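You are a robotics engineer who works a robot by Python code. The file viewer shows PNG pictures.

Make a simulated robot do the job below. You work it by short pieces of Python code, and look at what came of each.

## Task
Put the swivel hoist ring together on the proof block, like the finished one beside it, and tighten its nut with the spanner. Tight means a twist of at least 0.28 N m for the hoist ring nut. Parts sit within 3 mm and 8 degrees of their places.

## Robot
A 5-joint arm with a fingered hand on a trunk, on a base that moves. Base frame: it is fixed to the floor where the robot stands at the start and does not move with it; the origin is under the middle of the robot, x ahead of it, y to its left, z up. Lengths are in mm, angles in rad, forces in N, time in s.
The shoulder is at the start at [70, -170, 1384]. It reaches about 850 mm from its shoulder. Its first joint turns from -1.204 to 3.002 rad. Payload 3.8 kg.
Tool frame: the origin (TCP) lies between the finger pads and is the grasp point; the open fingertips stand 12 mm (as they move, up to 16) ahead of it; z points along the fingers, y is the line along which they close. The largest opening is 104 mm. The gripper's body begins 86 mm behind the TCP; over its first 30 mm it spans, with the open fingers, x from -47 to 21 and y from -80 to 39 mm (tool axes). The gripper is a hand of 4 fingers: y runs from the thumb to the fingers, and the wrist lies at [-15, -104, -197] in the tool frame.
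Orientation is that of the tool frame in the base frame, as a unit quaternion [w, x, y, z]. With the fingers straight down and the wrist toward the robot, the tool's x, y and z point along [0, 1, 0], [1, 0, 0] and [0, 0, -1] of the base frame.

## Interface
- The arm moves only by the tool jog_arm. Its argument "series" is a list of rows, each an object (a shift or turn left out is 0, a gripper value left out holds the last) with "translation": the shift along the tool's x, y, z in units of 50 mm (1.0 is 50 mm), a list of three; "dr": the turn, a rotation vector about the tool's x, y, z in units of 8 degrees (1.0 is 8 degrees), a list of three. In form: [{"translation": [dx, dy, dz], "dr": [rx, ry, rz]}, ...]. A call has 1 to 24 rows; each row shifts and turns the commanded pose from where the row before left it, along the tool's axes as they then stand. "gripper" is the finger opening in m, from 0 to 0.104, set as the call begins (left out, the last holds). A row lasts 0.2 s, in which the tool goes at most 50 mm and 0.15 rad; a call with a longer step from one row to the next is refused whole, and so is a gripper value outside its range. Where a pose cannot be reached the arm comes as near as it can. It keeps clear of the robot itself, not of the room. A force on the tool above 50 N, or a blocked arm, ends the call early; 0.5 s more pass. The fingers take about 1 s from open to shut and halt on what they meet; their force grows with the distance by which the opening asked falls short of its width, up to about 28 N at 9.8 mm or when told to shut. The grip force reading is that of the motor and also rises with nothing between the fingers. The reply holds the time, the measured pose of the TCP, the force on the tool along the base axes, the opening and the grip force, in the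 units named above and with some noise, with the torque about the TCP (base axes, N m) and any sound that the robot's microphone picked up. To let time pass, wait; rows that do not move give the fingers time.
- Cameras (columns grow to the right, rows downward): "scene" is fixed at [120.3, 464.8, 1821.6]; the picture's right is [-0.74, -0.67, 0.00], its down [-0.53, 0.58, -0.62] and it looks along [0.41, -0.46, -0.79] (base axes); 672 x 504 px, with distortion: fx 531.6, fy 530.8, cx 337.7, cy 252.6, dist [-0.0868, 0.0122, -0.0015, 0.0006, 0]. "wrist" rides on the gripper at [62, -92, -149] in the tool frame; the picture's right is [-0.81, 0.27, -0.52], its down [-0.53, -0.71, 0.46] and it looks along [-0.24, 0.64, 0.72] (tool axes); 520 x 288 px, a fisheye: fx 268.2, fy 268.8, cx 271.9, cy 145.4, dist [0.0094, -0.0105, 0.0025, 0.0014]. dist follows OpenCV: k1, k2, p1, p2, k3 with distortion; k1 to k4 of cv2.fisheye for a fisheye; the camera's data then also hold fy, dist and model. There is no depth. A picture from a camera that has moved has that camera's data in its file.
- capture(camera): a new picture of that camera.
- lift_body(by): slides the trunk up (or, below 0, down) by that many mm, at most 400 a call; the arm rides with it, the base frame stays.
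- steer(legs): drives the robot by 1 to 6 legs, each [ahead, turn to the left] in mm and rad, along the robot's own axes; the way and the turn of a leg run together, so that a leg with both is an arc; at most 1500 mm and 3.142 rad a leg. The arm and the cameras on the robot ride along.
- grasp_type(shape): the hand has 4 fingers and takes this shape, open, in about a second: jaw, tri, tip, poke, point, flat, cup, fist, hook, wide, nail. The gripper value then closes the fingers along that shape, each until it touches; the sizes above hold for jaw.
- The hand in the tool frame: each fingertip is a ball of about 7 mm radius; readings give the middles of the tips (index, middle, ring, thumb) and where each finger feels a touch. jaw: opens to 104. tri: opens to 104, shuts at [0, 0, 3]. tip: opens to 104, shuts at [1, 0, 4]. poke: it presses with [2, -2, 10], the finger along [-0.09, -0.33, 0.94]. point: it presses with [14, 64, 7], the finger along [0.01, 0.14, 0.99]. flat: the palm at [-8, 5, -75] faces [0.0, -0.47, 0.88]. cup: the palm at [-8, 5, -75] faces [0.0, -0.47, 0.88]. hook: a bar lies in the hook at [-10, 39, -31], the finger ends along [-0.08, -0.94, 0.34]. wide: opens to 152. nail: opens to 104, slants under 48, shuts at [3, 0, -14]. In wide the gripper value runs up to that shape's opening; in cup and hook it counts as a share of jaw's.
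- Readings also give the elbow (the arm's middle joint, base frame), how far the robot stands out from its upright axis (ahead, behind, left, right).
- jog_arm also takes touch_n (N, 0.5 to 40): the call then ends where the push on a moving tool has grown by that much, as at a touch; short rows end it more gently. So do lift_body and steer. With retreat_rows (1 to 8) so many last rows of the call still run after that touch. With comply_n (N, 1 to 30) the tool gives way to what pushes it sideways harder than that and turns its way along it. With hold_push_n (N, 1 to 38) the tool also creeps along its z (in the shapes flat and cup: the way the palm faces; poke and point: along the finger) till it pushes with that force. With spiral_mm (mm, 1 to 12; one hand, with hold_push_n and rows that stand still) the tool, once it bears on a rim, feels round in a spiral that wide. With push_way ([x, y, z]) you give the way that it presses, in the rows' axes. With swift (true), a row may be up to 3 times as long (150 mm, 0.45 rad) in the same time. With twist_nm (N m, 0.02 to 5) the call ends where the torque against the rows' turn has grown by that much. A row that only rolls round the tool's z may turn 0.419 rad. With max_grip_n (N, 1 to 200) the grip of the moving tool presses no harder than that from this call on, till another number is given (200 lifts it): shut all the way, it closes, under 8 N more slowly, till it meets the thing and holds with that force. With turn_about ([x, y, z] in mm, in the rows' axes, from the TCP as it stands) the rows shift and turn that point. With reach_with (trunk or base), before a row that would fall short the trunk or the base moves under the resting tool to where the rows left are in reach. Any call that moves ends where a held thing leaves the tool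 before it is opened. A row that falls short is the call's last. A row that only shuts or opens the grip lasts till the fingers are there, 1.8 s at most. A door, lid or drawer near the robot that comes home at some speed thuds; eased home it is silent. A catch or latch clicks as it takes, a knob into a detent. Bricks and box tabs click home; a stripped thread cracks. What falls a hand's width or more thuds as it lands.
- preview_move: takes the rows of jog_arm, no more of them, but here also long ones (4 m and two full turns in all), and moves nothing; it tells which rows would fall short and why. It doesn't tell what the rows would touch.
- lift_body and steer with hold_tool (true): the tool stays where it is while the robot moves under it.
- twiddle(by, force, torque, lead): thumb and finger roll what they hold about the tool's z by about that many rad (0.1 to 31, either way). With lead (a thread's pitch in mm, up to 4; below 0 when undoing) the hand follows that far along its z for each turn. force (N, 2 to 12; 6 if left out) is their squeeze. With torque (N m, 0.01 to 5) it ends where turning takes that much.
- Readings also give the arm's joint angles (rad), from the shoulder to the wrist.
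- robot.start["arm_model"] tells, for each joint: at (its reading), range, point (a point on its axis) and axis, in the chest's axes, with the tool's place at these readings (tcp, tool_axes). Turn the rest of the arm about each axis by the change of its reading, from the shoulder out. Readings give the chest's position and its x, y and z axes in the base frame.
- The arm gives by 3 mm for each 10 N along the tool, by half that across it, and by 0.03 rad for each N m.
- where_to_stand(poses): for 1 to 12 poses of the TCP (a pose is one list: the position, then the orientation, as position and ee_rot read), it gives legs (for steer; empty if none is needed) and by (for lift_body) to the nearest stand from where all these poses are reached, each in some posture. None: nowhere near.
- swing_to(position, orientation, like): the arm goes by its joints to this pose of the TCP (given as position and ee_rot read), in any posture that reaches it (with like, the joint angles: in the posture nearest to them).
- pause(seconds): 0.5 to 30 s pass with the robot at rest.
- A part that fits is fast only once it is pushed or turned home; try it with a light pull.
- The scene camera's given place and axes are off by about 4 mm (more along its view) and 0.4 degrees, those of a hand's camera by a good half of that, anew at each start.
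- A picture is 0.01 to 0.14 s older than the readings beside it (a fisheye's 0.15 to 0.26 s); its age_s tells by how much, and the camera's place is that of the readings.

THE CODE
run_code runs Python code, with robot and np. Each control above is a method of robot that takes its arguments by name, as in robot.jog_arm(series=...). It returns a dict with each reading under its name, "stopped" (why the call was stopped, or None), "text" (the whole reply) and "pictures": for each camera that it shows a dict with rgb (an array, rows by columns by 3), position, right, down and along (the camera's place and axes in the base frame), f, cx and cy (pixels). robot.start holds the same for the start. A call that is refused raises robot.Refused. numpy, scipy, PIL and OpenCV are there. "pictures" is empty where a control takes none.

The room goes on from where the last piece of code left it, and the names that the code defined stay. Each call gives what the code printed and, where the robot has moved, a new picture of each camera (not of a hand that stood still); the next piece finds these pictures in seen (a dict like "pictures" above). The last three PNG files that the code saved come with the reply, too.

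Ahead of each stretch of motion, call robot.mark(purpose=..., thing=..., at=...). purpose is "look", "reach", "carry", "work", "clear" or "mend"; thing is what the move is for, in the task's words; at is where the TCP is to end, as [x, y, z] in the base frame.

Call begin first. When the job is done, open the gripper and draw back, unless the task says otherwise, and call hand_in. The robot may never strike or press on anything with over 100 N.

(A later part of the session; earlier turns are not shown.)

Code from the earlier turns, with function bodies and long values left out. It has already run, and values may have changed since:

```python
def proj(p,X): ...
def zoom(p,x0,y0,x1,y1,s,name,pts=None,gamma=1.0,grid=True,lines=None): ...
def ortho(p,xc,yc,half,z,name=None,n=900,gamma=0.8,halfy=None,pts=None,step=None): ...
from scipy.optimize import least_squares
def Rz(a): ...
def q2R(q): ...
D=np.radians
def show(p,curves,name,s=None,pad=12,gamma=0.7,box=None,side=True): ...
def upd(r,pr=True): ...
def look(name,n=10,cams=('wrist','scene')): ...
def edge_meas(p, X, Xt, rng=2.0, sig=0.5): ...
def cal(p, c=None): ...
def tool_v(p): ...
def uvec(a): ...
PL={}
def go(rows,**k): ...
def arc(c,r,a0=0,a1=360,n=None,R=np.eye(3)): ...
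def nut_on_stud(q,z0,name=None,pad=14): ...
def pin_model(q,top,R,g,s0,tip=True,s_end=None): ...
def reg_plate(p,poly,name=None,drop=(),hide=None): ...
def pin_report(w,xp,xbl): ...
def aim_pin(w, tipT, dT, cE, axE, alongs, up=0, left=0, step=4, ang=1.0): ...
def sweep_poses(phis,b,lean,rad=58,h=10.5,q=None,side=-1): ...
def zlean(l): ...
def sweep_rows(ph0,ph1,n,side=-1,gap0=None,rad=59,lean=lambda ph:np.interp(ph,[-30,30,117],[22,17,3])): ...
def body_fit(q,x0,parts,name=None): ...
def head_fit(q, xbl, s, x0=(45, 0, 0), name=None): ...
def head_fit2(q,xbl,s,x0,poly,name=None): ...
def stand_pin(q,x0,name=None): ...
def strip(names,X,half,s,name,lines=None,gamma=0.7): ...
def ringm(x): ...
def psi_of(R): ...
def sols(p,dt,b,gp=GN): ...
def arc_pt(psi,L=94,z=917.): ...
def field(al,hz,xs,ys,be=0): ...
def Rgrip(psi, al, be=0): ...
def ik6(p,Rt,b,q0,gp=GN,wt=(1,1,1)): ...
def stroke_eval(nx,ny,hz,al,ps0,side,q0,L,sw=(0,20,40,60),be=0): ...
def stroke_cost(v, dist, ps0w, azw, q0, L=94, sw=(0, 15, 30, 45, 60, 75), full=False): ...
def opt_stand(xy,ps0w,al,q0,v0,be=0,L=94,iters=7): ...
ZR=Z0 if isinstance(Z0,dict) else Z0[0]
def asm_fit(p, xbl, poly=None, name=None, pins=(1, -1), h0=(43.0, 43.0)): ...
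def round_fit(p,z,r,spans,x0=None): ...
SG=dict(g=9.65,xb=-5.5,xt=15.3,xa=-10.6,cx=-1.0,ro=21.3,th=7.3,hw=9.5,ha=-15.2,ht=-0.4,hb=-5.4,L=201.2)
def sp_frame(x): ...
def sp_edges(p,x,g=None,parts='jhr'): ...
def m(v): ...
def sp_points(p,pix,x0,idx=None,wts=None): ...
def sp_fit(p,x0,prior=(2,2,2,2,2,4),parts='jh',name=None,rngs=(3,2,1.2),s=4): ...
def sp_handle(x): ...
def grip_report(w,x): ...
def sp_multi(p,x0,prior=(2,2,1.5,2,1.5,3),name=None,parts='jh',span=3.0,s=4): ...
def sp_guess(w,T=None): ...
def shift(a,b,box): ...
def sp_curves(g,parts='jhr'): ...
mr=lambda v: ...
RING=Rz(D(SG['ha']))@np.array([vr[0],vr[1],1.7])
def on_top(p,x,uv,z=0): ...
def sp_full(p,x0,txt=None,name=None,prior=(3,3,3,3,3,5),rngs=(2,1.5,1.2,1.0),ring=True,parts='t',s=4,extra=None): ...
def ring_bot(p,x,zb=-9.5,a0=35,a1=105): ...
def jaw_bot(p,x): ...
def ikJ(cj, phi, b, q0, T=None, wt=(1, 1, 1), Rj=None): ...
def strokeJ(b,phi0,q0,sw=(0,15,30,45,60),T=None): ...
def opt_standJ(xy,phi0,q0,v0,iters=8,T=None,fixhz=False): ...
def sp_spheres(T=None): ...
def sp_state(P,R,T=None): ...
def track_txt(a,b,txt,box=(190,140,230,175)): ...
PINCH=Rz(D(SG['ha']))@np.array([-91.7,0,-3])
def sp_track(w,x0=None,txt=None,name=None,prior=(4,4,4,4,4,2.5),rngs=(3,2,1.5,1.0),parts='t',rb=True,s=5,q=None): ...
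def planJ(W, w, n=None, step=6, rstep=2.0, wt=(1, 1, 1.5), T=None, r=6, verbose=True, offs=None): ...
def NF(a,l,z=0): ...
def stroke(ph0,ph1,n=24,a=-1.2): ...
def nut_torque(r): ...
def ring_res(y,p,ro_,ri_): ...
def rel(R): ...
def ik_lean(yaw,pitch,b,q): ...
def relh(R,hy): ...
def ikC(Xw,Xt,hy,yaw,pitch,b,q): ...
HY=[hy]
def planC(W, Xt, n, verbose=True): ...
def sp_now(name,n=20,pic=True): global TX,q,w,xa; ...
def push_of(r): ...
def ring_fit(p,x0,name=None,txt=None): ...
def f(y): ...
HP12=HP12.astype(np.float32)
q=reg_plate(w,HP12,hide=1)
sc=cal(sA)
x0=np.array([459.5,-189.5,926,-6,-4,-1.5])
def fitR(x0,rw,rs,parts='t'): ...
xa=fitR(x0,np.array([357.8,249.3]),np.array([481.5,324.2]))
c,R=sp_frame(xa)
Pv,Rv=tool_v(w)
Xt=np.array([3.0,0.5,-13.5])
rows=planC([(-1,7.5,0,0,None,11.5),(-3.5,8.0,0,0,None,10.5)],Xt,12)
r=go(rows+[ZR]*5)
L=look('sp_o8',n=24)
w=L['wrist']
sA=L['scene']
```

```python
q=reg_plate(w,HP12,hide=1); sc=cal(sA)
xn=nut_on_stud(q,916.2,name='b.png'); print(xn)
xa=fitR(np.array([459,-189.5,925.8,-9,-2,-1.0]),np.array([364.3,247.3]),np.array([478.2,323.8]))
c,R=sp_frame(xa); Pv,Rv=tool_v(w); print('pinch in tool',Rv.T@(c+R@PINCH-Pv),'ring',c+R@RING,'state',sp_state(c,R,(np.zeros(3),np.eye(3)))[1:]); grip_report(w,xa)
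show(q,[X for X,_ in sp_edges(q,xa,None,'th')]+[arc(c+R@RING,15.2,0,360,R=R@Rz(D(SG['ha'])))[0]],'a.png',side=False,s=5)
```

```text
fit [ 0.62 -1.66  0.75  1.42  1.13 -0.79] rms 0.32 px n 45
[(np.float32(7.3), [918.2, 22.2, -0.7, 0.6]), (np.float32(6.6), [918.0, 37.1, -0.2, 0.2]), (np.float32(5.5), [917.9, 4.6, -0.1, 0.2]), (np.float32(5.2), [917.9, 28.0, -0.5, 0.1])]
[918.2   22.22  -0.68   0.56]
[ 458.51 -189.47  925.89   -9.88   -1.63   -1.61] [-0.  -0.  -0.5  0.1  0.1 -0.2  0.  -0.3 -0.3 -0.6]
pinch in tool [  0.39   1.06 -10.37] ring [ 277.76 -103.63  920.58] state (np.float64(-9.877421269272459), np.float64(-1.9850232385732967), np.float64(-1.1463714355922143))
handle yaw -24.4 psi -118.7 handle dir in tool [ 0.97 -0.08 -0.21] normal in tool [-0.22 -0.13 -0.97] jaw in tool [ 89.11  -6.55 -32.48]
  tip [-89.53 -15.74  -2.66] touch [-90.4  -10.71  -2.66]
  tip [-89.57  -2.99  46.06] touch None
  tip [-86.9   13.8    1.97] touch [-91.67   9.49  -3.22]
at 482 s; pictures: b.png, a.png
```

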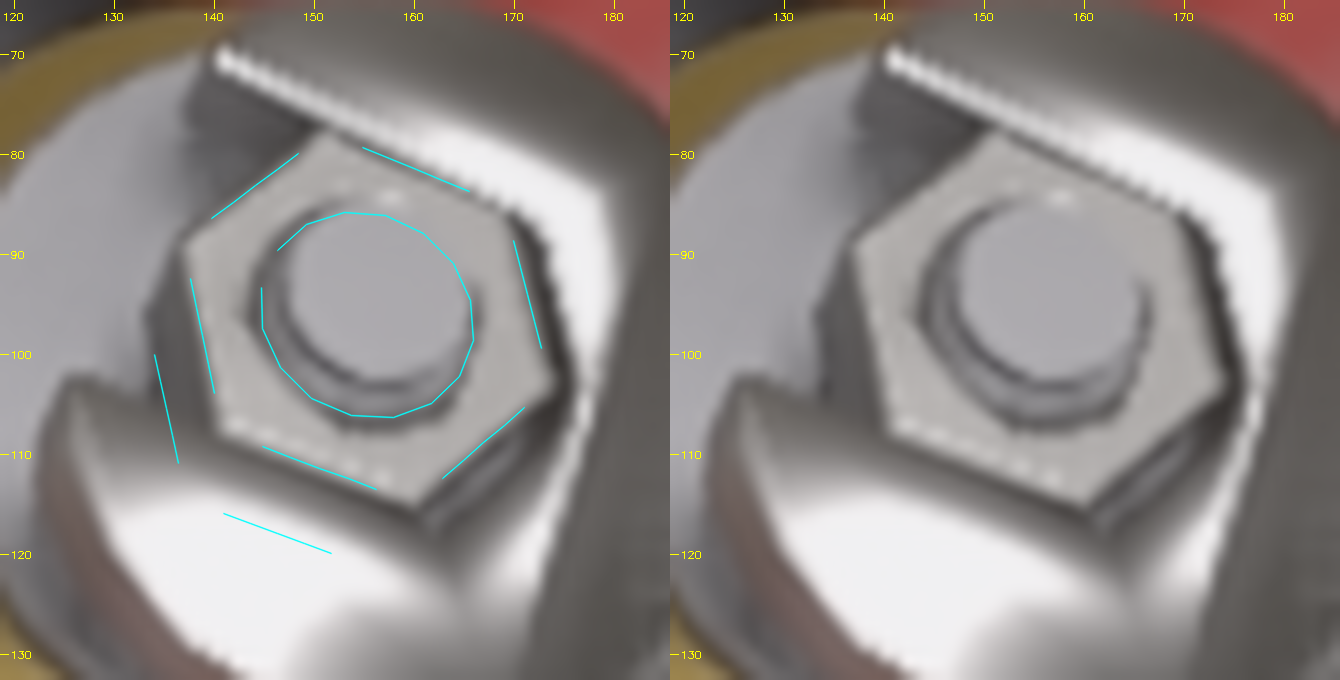

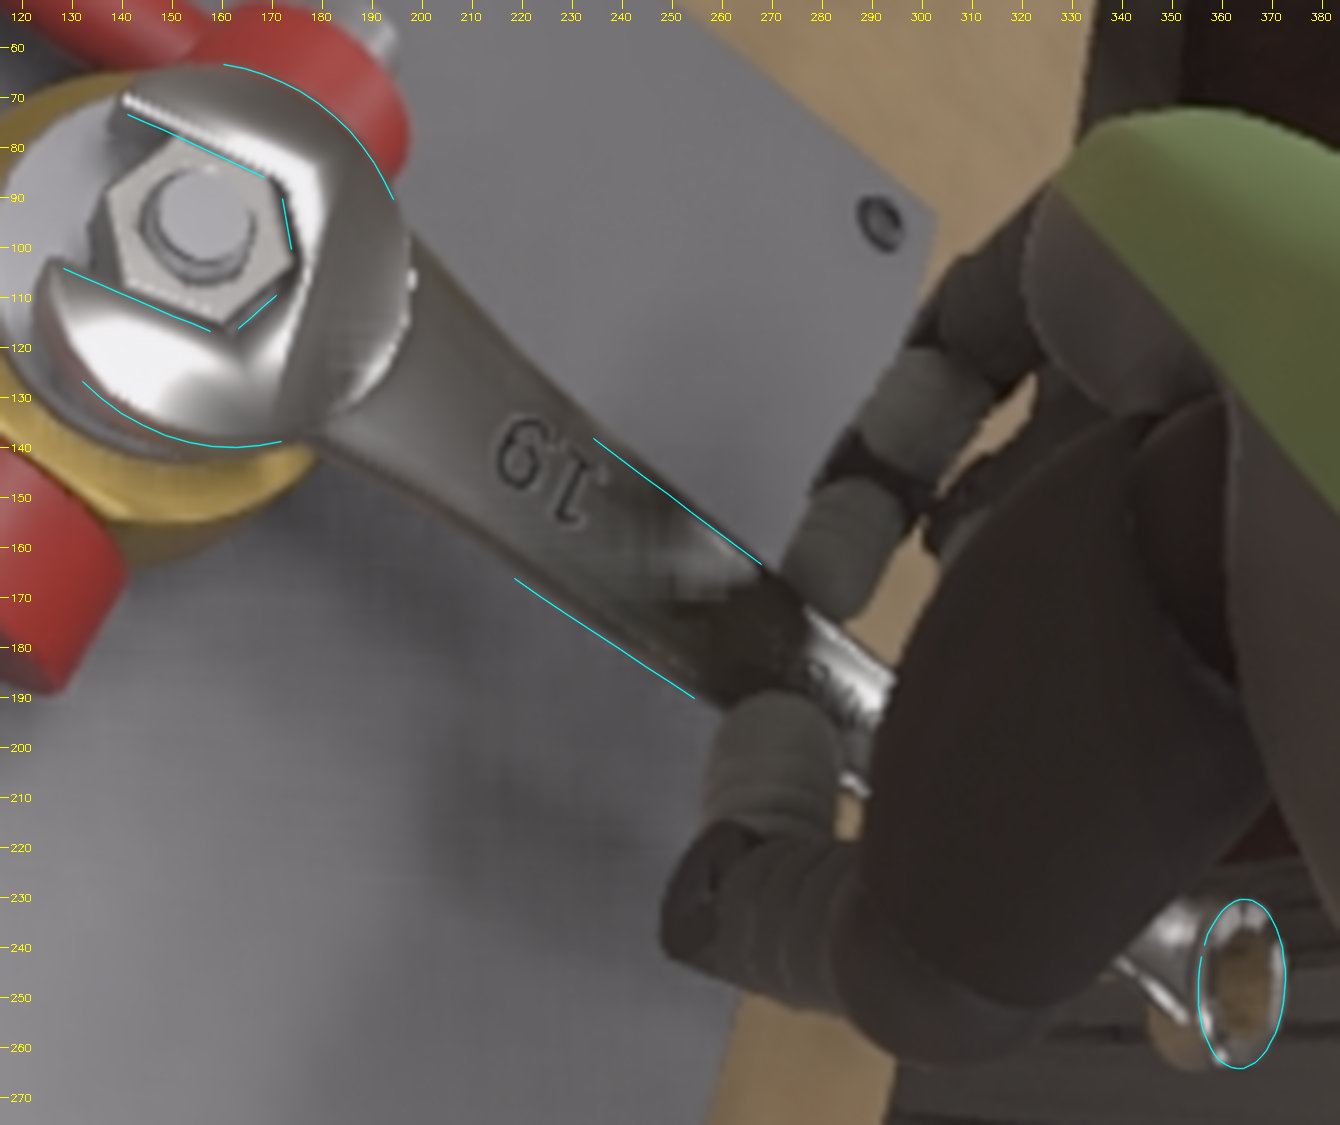

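```python
HY[0]=-24.4
rows=planC([(2.0,1.0,-4.8,0,None,9.5),(2.0,1.5,-4.8-5.5,21.5,None,9.5),(2.0,6,-4.8-7,27,None,9.5),(2.0,22,-4.8-8,29,None,9)],Xt,22)
print([round(np.linalg.norm(x_['translation'])*50,1) for x_ in rows])
robot.mark(purpose='clear',thing='spanner',at=[float(v) for v in PL['poses'][-1][0]])
r=go(rows+[ZR]*3)
L=look('sp_off',n=24); w=L['wrist']; sA=L['scene']
zoom(w,95,40,425,288,4,'a.png',gamma=0.6)
zoom(sA,390,210,510,350,8,'b.png',gamma=0.7)
```

```text
from [-4.36 10.45  6.15] to [-4.36  9.    8.62] err 0.00 [-0.55  0.24  2.08 -1.99  2.4 ] max step 3.8 mm 0.015 rad
[np.float64(0.8), np.float64(1.6), np.float64(2.3), np.float64(3.0), np.float64(2.2), np.float64(2.7), np.float64(2.9), np.float64(2.9), np.float64(2.9), np.float64(2.9), np.float64(2.9), np.float64(3.0), np.float64(3.8), np.float64(3.4), np.float64(2.9), np.float64(2.9), np.float64(2.7), np.float64(2.2), np.float64(1.8), np.float64(1.4), np.float64(1.0), np.float64(0.6)]
Traceback (most recent call last):
  File "code238", line 5, in <module>
    r=go(rows+[ZR]*3)
  File "code36", line 22, in go
    t=robot.preview_move(series=rows)['text']
      ~~~~~~~~~~~~~~~~~~^^^^^^^^^^^^^
Refused: the rows must be a list of 1 to 24 entries
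at 482 s; pictures: scene, wrist
```

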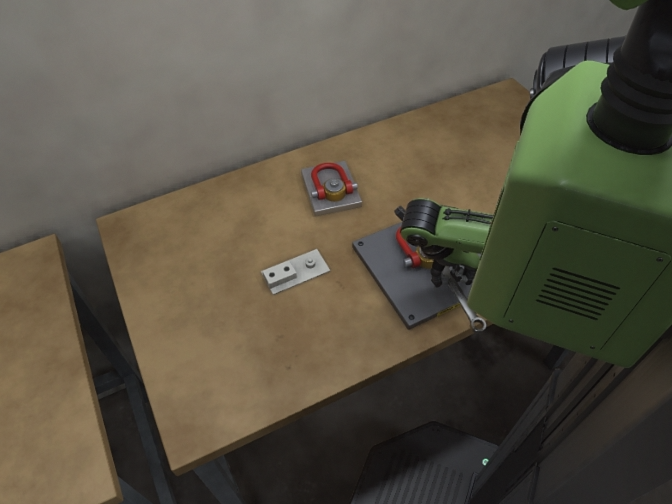

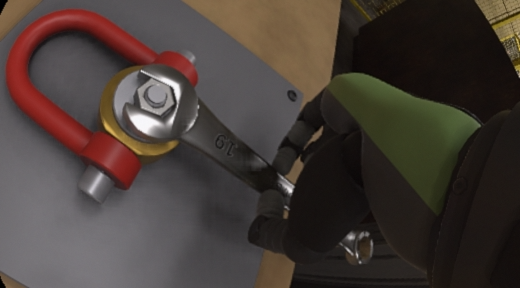

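```python
rows=planC([(2.0,1.0,-4.8,0,None,9.5)],Xt,5)
robot.mark(purpose='clear',thing='spanner',at=[float(v) for v in PL['poses'][-1][0]])
r=go(rows+[ZR]*2); nut_torque(r); HY[0]+=2.0; print('push',push_of(r))
if abs(push_of(r))<1.0:
    rows=planC([(0,0.5,-5.5,21.5,None,None),(0,5,-7,27,None,None),(0,21,-8,29,None,9)],Xt,18)
    robot.mark(purpose='clear',thing='spanner',at=[float(v) for v in PL['poses'][-1][0]])
    r=go(rows+[ZR]*3,touch_n=5)
L=look('sp_off',n=24); w=L['wrist']; sA=L['scene']
zoom(w,95,40,425,288,4,'a.png',gamma=0.6)
zoom(sA,390,210,510,350,8,'b.png',gamma=0.7)
```

```text
from [-4.36 10.45  6.15] to [-4.36  9.5   7.23] err 0.00 [-0.45  0.25  1.94 -1.97  2.37] max step 2.1 mm 0.010 rad
t 483.4 P [ 373.1 -153.6  911. ] yaw -116.8 z [-0.09  0.19 -0.98] F [-1.   0.6 -1.2] T [ 0.08 -0.02  0.02] w 15.4 gf 9.0 stop None
   q [-0.45  0.25  1.93 -1.97  2.37] chest [ 125.1   50.9 1484.8] hd 19.8 tips [[3.0, 15.1, -13.7], [-8.1, -2.5, -58.7], [-25.9, -3.8, -65.3], [3.0, -14.5, -15.2]]
   >> mean force: [-0.77, 0.44, -1.8]
   >> touch: [[0.8, 9.5, -11.0], -, -, [2.2, -10.2, -8.7]]
   >> joints allow a turn about the tool's z of: [0.0, 0.0]
F [-0.72  0.64 -0.12] torque at pinch -0.029 r x F + T -0.010 radial 0.91
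push -0.317338790539683
from [-4.36  9.49  7.24] to [-4.36  9.    8.22] err 0.00 [-0.55  0.24  2.07 -1.99  2.4 ] max step 4.2 mm 0.006 rad
t 485.0 P [ 370.2 -154.3  909.5] yaw -116.6 z [-0.09  0.19 -0.98] F [ 0.   0.2 -0.8] T [ 0.07 -0.06  0.02] w 15.3 gf 8.5 stop stopped in row 5: the force on the tool changed by as much as was asked; the commanded pose now lies on the row's line, as far along as the tool got
   q [-0.46  0.25  1.94 -1.96  2.37] chest [ 125.6   50.5 1484.8] hd 19.8 tips [[3.0, 15.1, -13.7], [-8.1, -2.5, -58.7], [-25.9, -3.8, -65.3], [3.9, -13.9, -15.2]]
   >> touch: [[0.9, 8.6, -9.6], -, -, [2.9, -9.9, -9.6]]
   >> joints allow a turn about the tool's z of: [0.0, 0.0]
   >> stopped in row 5: the force on the tool changed by as much as was asked; the commanded pose now lies on the row's line, as far along as the tool got
at 485 s; pictures: scene, wrist, a.png, b.png
```

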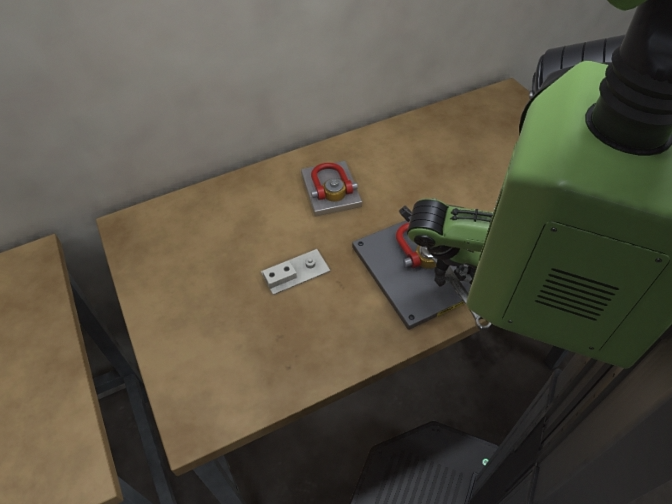

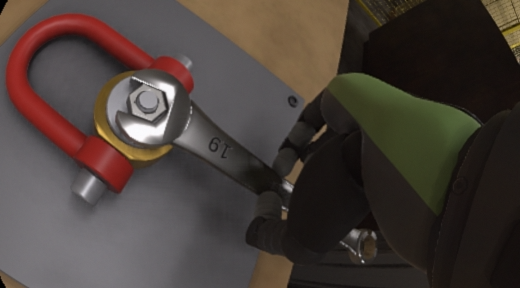

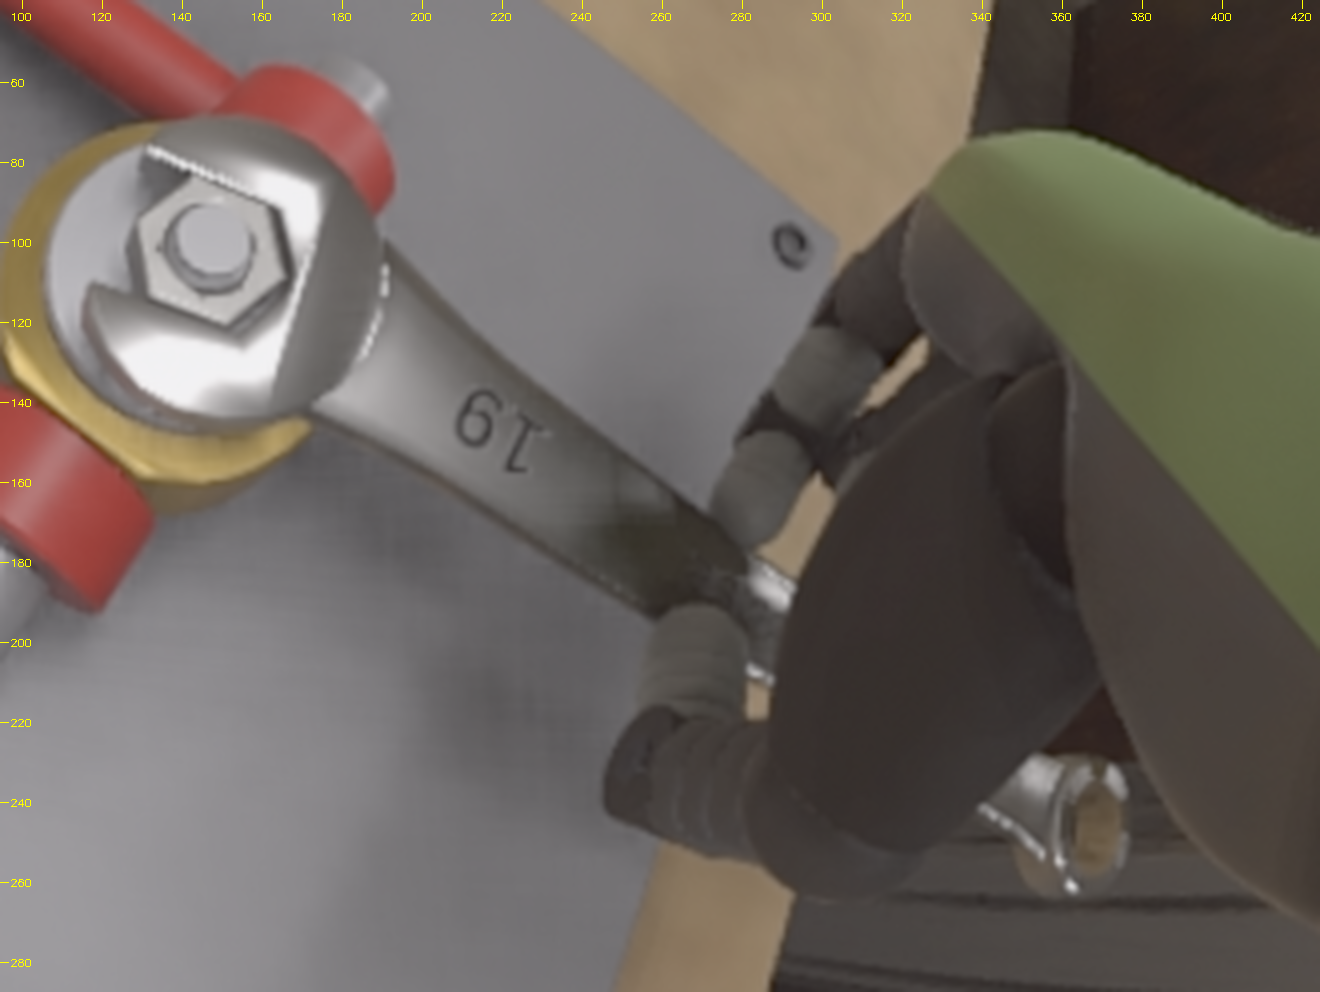

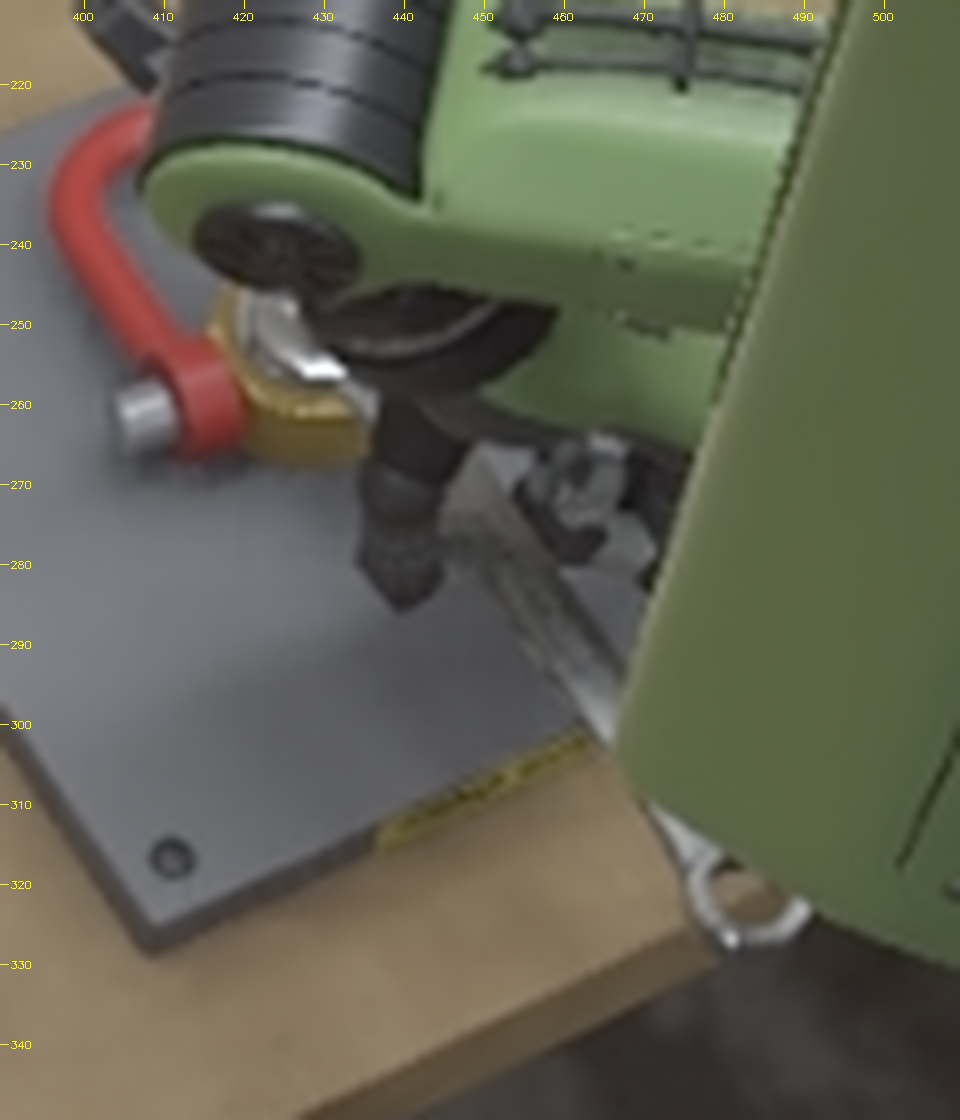

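```python
r=upd(robot.pause(seconds=0.6)); nut_torque(r); print(push_of(r))
L=look('sp_off2',n=30); w=L['wrist']; sA=L['scene']
HP12=np.array([(100,100),(120,55),(185,45),(205,95),(272,158),(300,105),(325,75),(350,65),(520,100),(520,288),(420,288),(330,275),(280,270),(240,250),(250,198),(172,150),(115,155)],np.float32)
q=reg_plate(w,HP12,hide=1); sc=cal(sA)
xn=nut_on_stud(q,916.2); print(xn)
xa=fitR(np.array([459,-189.5,925.8,-7,-1,0.0]),np.array([368.3,245.5]),np.array([483.3,321.0]))
c,R=sp_frame(xa); Pv,Rv=tool_v(w); print('pinch in tool',Rv.T@(c+R@PINCH-Pv),'ring',c+R@RING,'state',sp_state(c,R,(np.zeros(3),np.eye(3)))[1:]); grip_report(w,xa)
ortho(q,459,-189.5,27,925.3,name='a.png',n=1000)
```

```text
t 485.6 P [ 370.2 -154.2  909.5] yaw -116.6 z [-0.09  0.19 -0.98] F [ 1.5 -0.7 -0.6] T [ 0.11 -0.06  0.  ] w 15.3 gf 9.1 stop None
   q [-0.46  0.25  1.94 -1.96  2.37] chest [ 125.6   50.5 1484.8] hd 19.8 tips [[3.0, 15.1, -13.7], [-8.1, -2.5, -58.7], [-25.9, -3.8, -65.3], [3.9, -13.9, -15.2]]
   >> mean force: [1.83, -0.6, -1.02]
   >> touch: [[0.4, 9.5, -10.1], -, -, [2.3, -10.3, -10.1]]
F [ 1.88 -0.4   0.66] torque at pinch -0.030 r x F + T -0.030 radial -1.90
-0.34659389409359037
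fit [-0.07 -0.61 -0.05  0.56 -0.23 -0.91] rms 0.24 px n 44
[(np.float32(8.9), [917.3, 23.2, -0.9, 0.5]), (np.float32(8.6), [918.2, 24.4, -0.7, 0.8]), (np.float32(7.4), [917.0, 37.6, -0.4, 0.1]), (np.float32(6.3), [919.4, 11.3, -0.1, 1.3])]
[917.26  23.17  -0.87   0.49]
[ 459.04 -189.75  926.44   -6.7    -0.66   -0.37] [-0.  -0.   0.  -0.5  0.6  0.1  0.  -0.2 -0.3 -1.2]
pinch in tool [  2.51  -0.85 -11.54] ring [ 273.74 -114.07  925.58] state (np.float64(-6.701753368735998), np.float64(-0.7267651968100712), np.float64(-0.1900505167307401))
handle yaw -21.2 psi -116.6 handle dir in tool [ 0.98 -0.09 -0.17] normal in tool [-0.18 -0.13 -0.98] jaw in tool [ 91.99  -9.92 -29.7 ]
  tip [-92.37 -16.09  -3.07] touch [-94.99  -9.86  -5.39]
  tip [-94.13  -4.48  45.1 ] touch None
  tip [-88.5   12.25   2.03] touch [-91.26   9.55  -3.13]
at 486 s; pictures: scene, wrist, a.png
```

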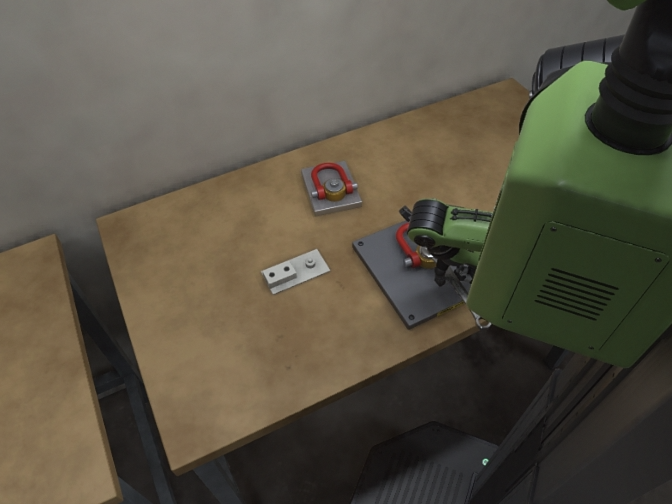

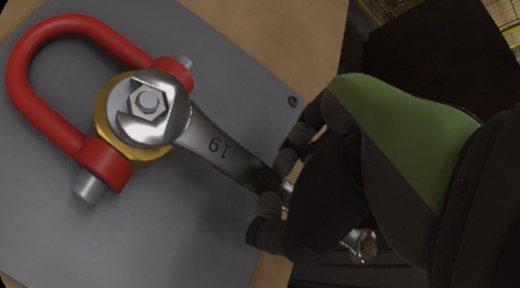

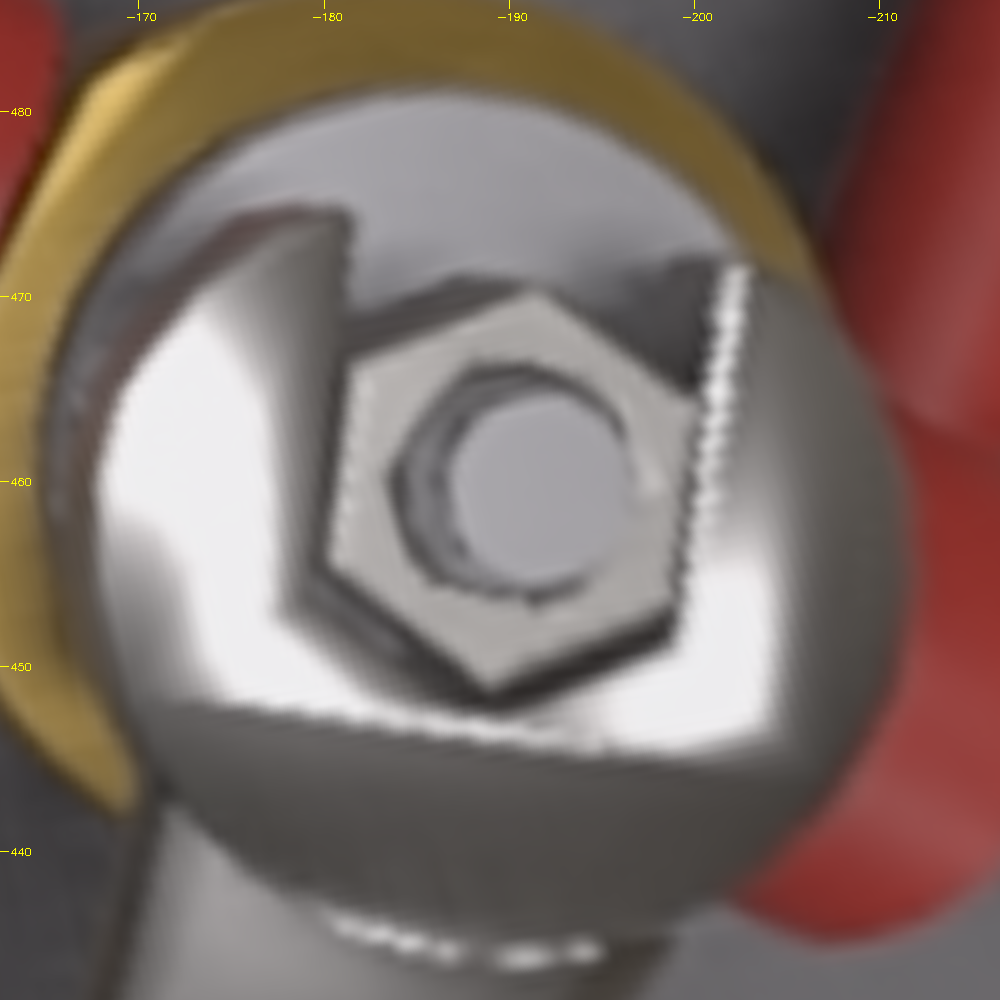

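```python
HY[0]=-21.2
rows=planC([(-1.5,0,0,0,None,None),(-1.5,0.3,-4.6,19.5,None,None),(-1.5,5,-6,25,None,None),(-1.5,21,-7,27,None,8.5)],Xt,21)
print([round(np.linalg.norm(x_['translation'])*50,1) for x_ in rows])
robot.mark(purpose='clear',thing='spanner',at=[float(v) for v in PL['poses'][-1][0]])
r=go(rows+[ZR]*3,touch_n=4); HY[0]-=1.5
L=look('sp_off3',n=24); w=L['wrist']; sA=L['scene']
zoom(w,95,40,425,288,4,'a.png',gamma=0.6)
zoom(sA,390,210,510,350,8,'b.png',gamma=0.7)
```

```text
from [-5.56  9.5   7.26] to [-5.56  8.5   8.42] err 0.00 [-0.55  0.24  2.07 -1.99  2.43] max step 3.6 mm 0.011 rad
[np.float64(0.5), np.float64(0.9), np.float64(0.9), np.float64(1.8), np.float64(2.2), np.float64(2.7), np.float64(2.8), np.float64(2.8), np.float64(2.8), np.float64(2.8), np.float64(3.0), np.float64(3.6), np.float64(3.1), np.float64(2.7), np.float64(2.7), np.float64(2.6), np.float64(2.2), np.float64(1.8), np.float64(1.4), np.float64(1.0), np.float64(0.5)]
t 487.2 P [ 370.6 -152.9  911.3] yaw -118.3 z [-0.09  0.18 -0.98] F [ 0.9 -1.9 -1.2] T [ 0.08 -0.06 -0.01] w 15.5 gf 9.0 stop stopped in row 6: the force on the tool changed by as much as was asked; the commanded pose now lies on the row's line, as far along as the tool got
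   q [-0.45  0.24  1.94 -1.98  2.4 ] chest [ 126.6   50.5 1484.3] hd 19.8 tips [[3.0, 15.1, -13.7], [-8.1, -2.5, -58.7], [-25.9, -3.8, -65.3], [3.9, -13.9, -15.2]]
   >> touch: [[1.1, 10.3, -10.7], -, -, [4.0, -9.9, -11.0]]
   >> joints allow a turn about the tool's z of: [0.0, 0.0]
   >> stopped in row 6: the force on the tool changed by as much as was asked; the commanded pose now lies on the row's line, as far along as the tool got
at 487 s; pictures: scene, wrist, a.png, b.png
```

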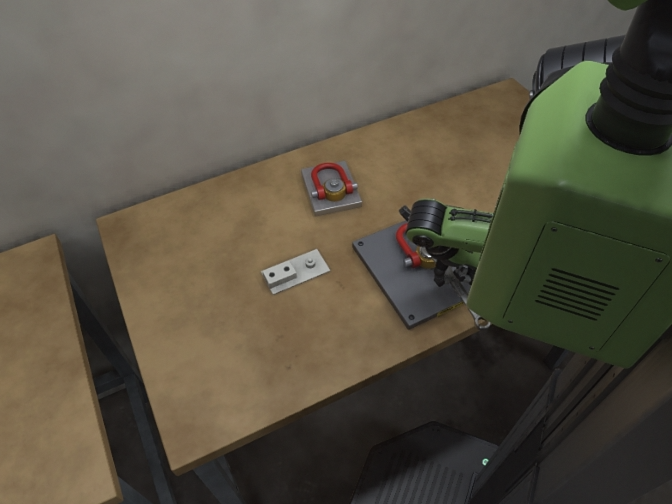

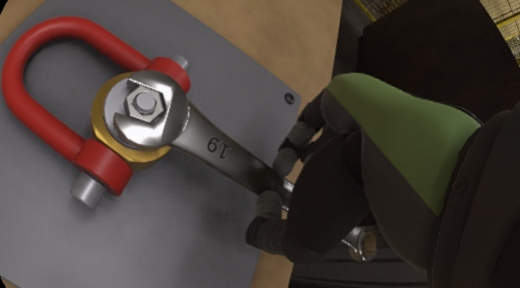

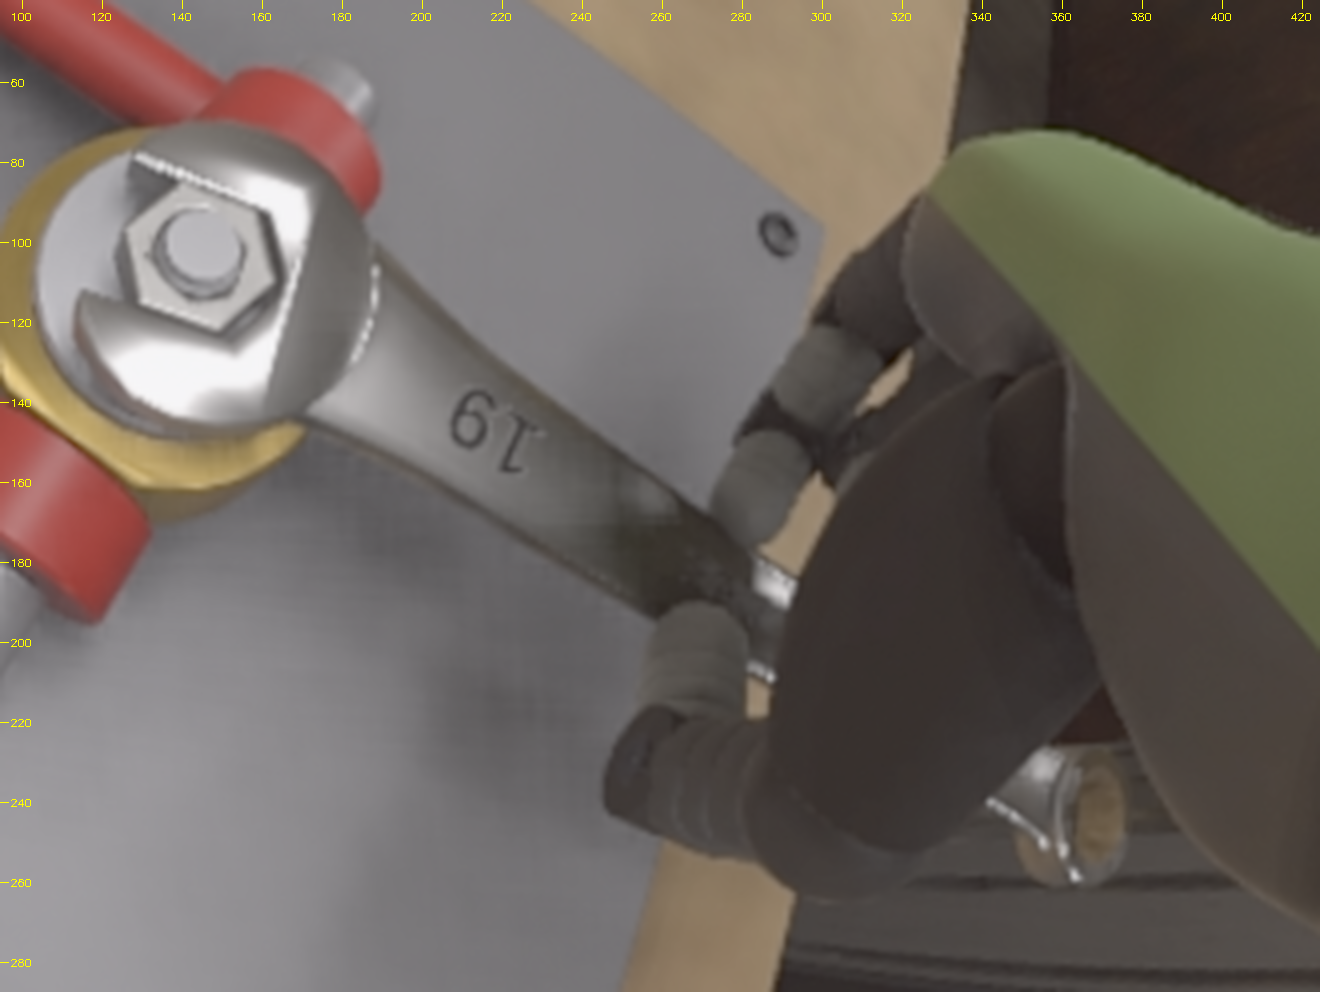

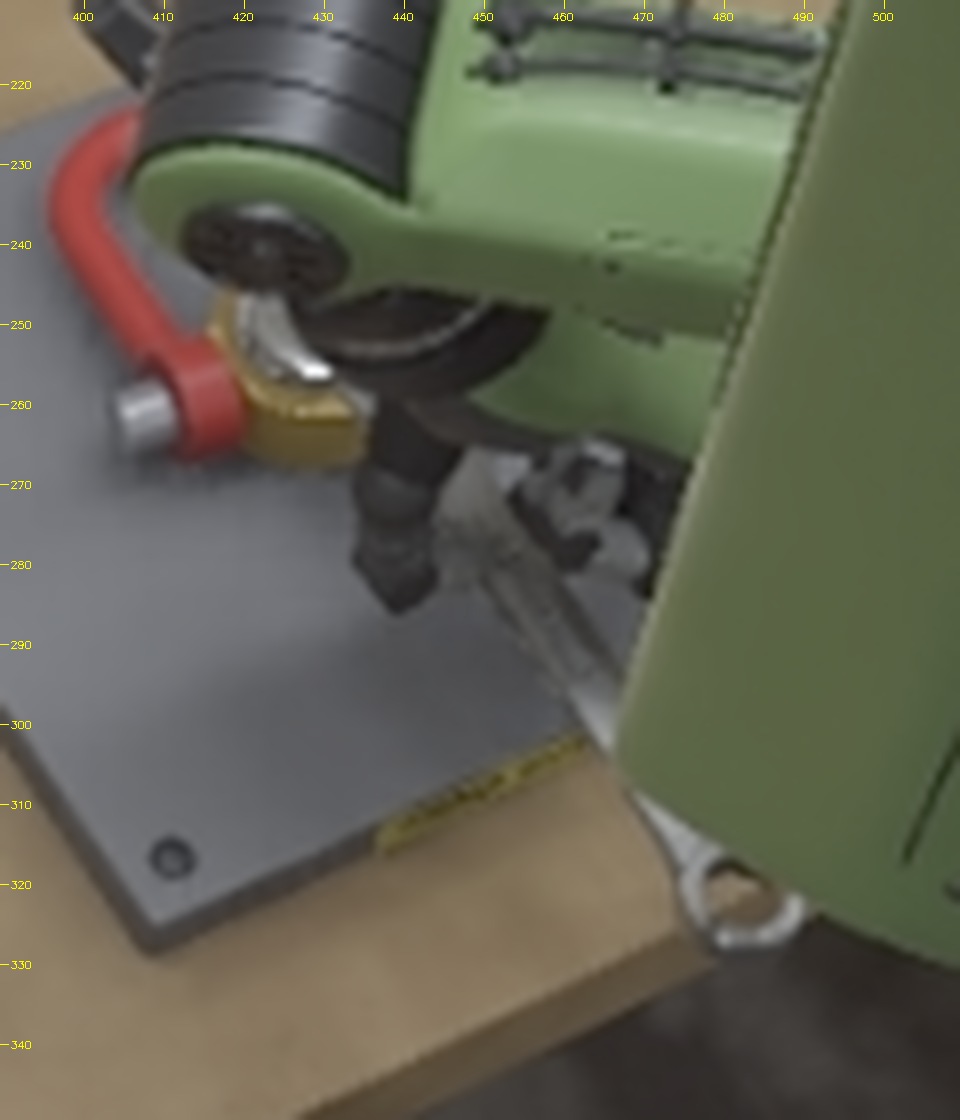

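```python
def roll_T(n=3):
    Ts=[];Fs=[]
    for i in range(n):
        r=upd(robot.pause(seconds=0.5),pr=False); R=q2R(r['ee_rot']); F=np.array(r['mean force']); Ts.append(np.array(r['ft_torque'])-np.cross(R@np.array([2,0,-11.])/1000,F)); Fs.append(F)
    Ts=np.array(Ts); F=np.mean(Fs,0); print('roll couple',(Ts@uvec(HY[0])).round(3),'mean %.3f'%(Ts@uvec(HY[0])).mean(),'| push %.2f pull %.2f Fz %.2f'%(-(F-[-0.05,-0.2,0])@uvec(HY[0]+90),(F-[-0.05,-0.2,0])@uvec(HY[0]),F[2]),r['touch'],r['grip_width']); return r
HY[0]=-22.3
r=roll_T(2); p=push_of(r)
Xt=np.array([2.0,0,-11.])
rows=planC([(0,0,-np.clip(p,-1,1.5)*0.8,-0.5,-3.5,3.5)],Xt,6)
robot.mark(purpose='mend',thing='spanner',at=[float(v) for v in PL['poses'][-1][0]])
r=go(rows); r=roll_T(3)
```

```text
roll couple [0.09 0.08] mean 0.086 | push 0.83 pull 1.64 Fz -0.95 [[1.2, 9.6, -10.8], None, None, [3.4, -10.4, -10.2]] 15.5
from [-5.95  9.48  6.9 ] to [-3.5   3.5  12.78] err 0.00 [-0.55  0.26  2.01 -1.82  2.44] max step 0.4 mm 0.033 rad
t 489.7 P [ 372.1 -152.9  909.7] yaw -115.9 z [ 0.04  0.23 -0.97] F [ 0.4 -0.9 -2.2] T [0.01 0.02 0.02] w 15.3 gf 8.9 stop None
   q [-0.55  0.26  2.01 -1.82  2.44] chest [ 126.3   50.5 1484.3] hd 19.8 tips [[3.1, 13.5, -14.8], [-8.1, -2.5, -58.7], [-25.9, -3.8, -65.3], [3.9, -13.9, -15.2]]
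   >> touch: [[1.5, 8.5, -12.0], -, -, [0.6, -10.0, -7.9]]
   >> joints allow a turn about the tool's z of: [0.0, 0.0]
roll couple [0.03 0.03 0.05] mean 0.036 | push 0.53 pull 0.37 Fz -1.37 [[1.4, 8.7, -12.1], None, None, [0.7, -10.3, -7.4]] 15.3
at 491 s; pictures: scene, wrist
```

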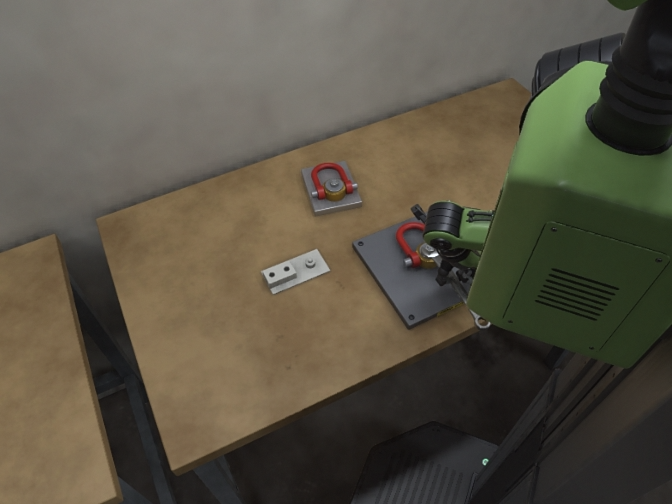

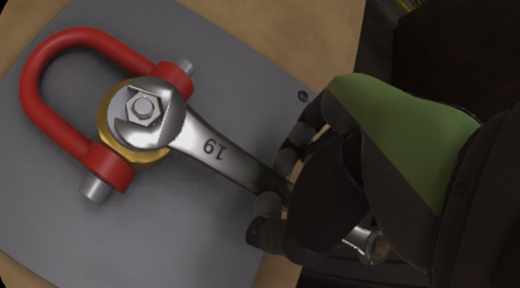

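```python
rows=planC([(0,0,-0.4,0.5,-3,-0.5),(0,0.3,-5.4,20,-3,-0.5),(0,5,-6.8,25.5,-3,-0.5),(0,21,-7.5,27,-3,0)],Xt,21)
print([round(np.linalg.norm(x_['translation'])*50,1) for x_ in rows])
robot.mark(purpose='clear',thing='spanner',at=[float(v) for v in PL['poses'][-1][0]])
r=go(rows+[ZR]*3,touch_n=4.5)
L=look('sp_off4',n=24); w=L['wrist']; sA=L['scene']
zoom(w,75,40,425,288,4,'a.png',gamma=0.6)
zoom(sA,390,210,510,350,8,'b.png',gamma=0.7)
```

```text
from [-3.52  3.51 12.78] to [-3.   -0.   17.39] err 0.00 [-0.7   0.26  2.16 -1.72  2.5 ] max step 3.8 mm 0.034 rad
[np.float64(0.0), np.float64(0.1), np.float64(0.1), np.float64(0.7), np.float64(2.3), np.float64(2.8), np.float64(2.9), np.float64(2.9), np.float64(2.9), np.float64(2.9), np.float64(2.9), np.float64(3.8), np.float64(3.5), np.float64(2.8), np.float64(2.8), np.float64(2.7), np.float64(2.3), np.float64(1.9), np.float64(1.4), np.float64(1.0), np.float64(0.6)]
t 496.2 P [ 344.6 -150.   930.3] yaw -115.1 z [ 0.12  0.27 -0.95] F [-0.1  0.7 -2.5] T [-0.01 -0.01  0.03] w 13.1 gf 9.5 stop None
   q [-0.7   0.27  2.16 -1.72  2.5 ] chest [ 126.4   50.8 1484.3] hd 19.8 tips [[3.8, 14.7, -14.1], [-8.1, -2.5, -58.7], [-25.9, -3.8, -65.3], [3.3, -14.7, -13.9]]
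   >> mean force: [-0.14, -0.4, -1.64]
   >> touch: [[3.9, 9.6, -11.8], -, -, [2.5, -10.3, -6.2]]
   >> joints allow a turn about the tool's z of: [0.0, 0.0]
at 496 s; pictures: scene, wrist, a.png, b.png
```

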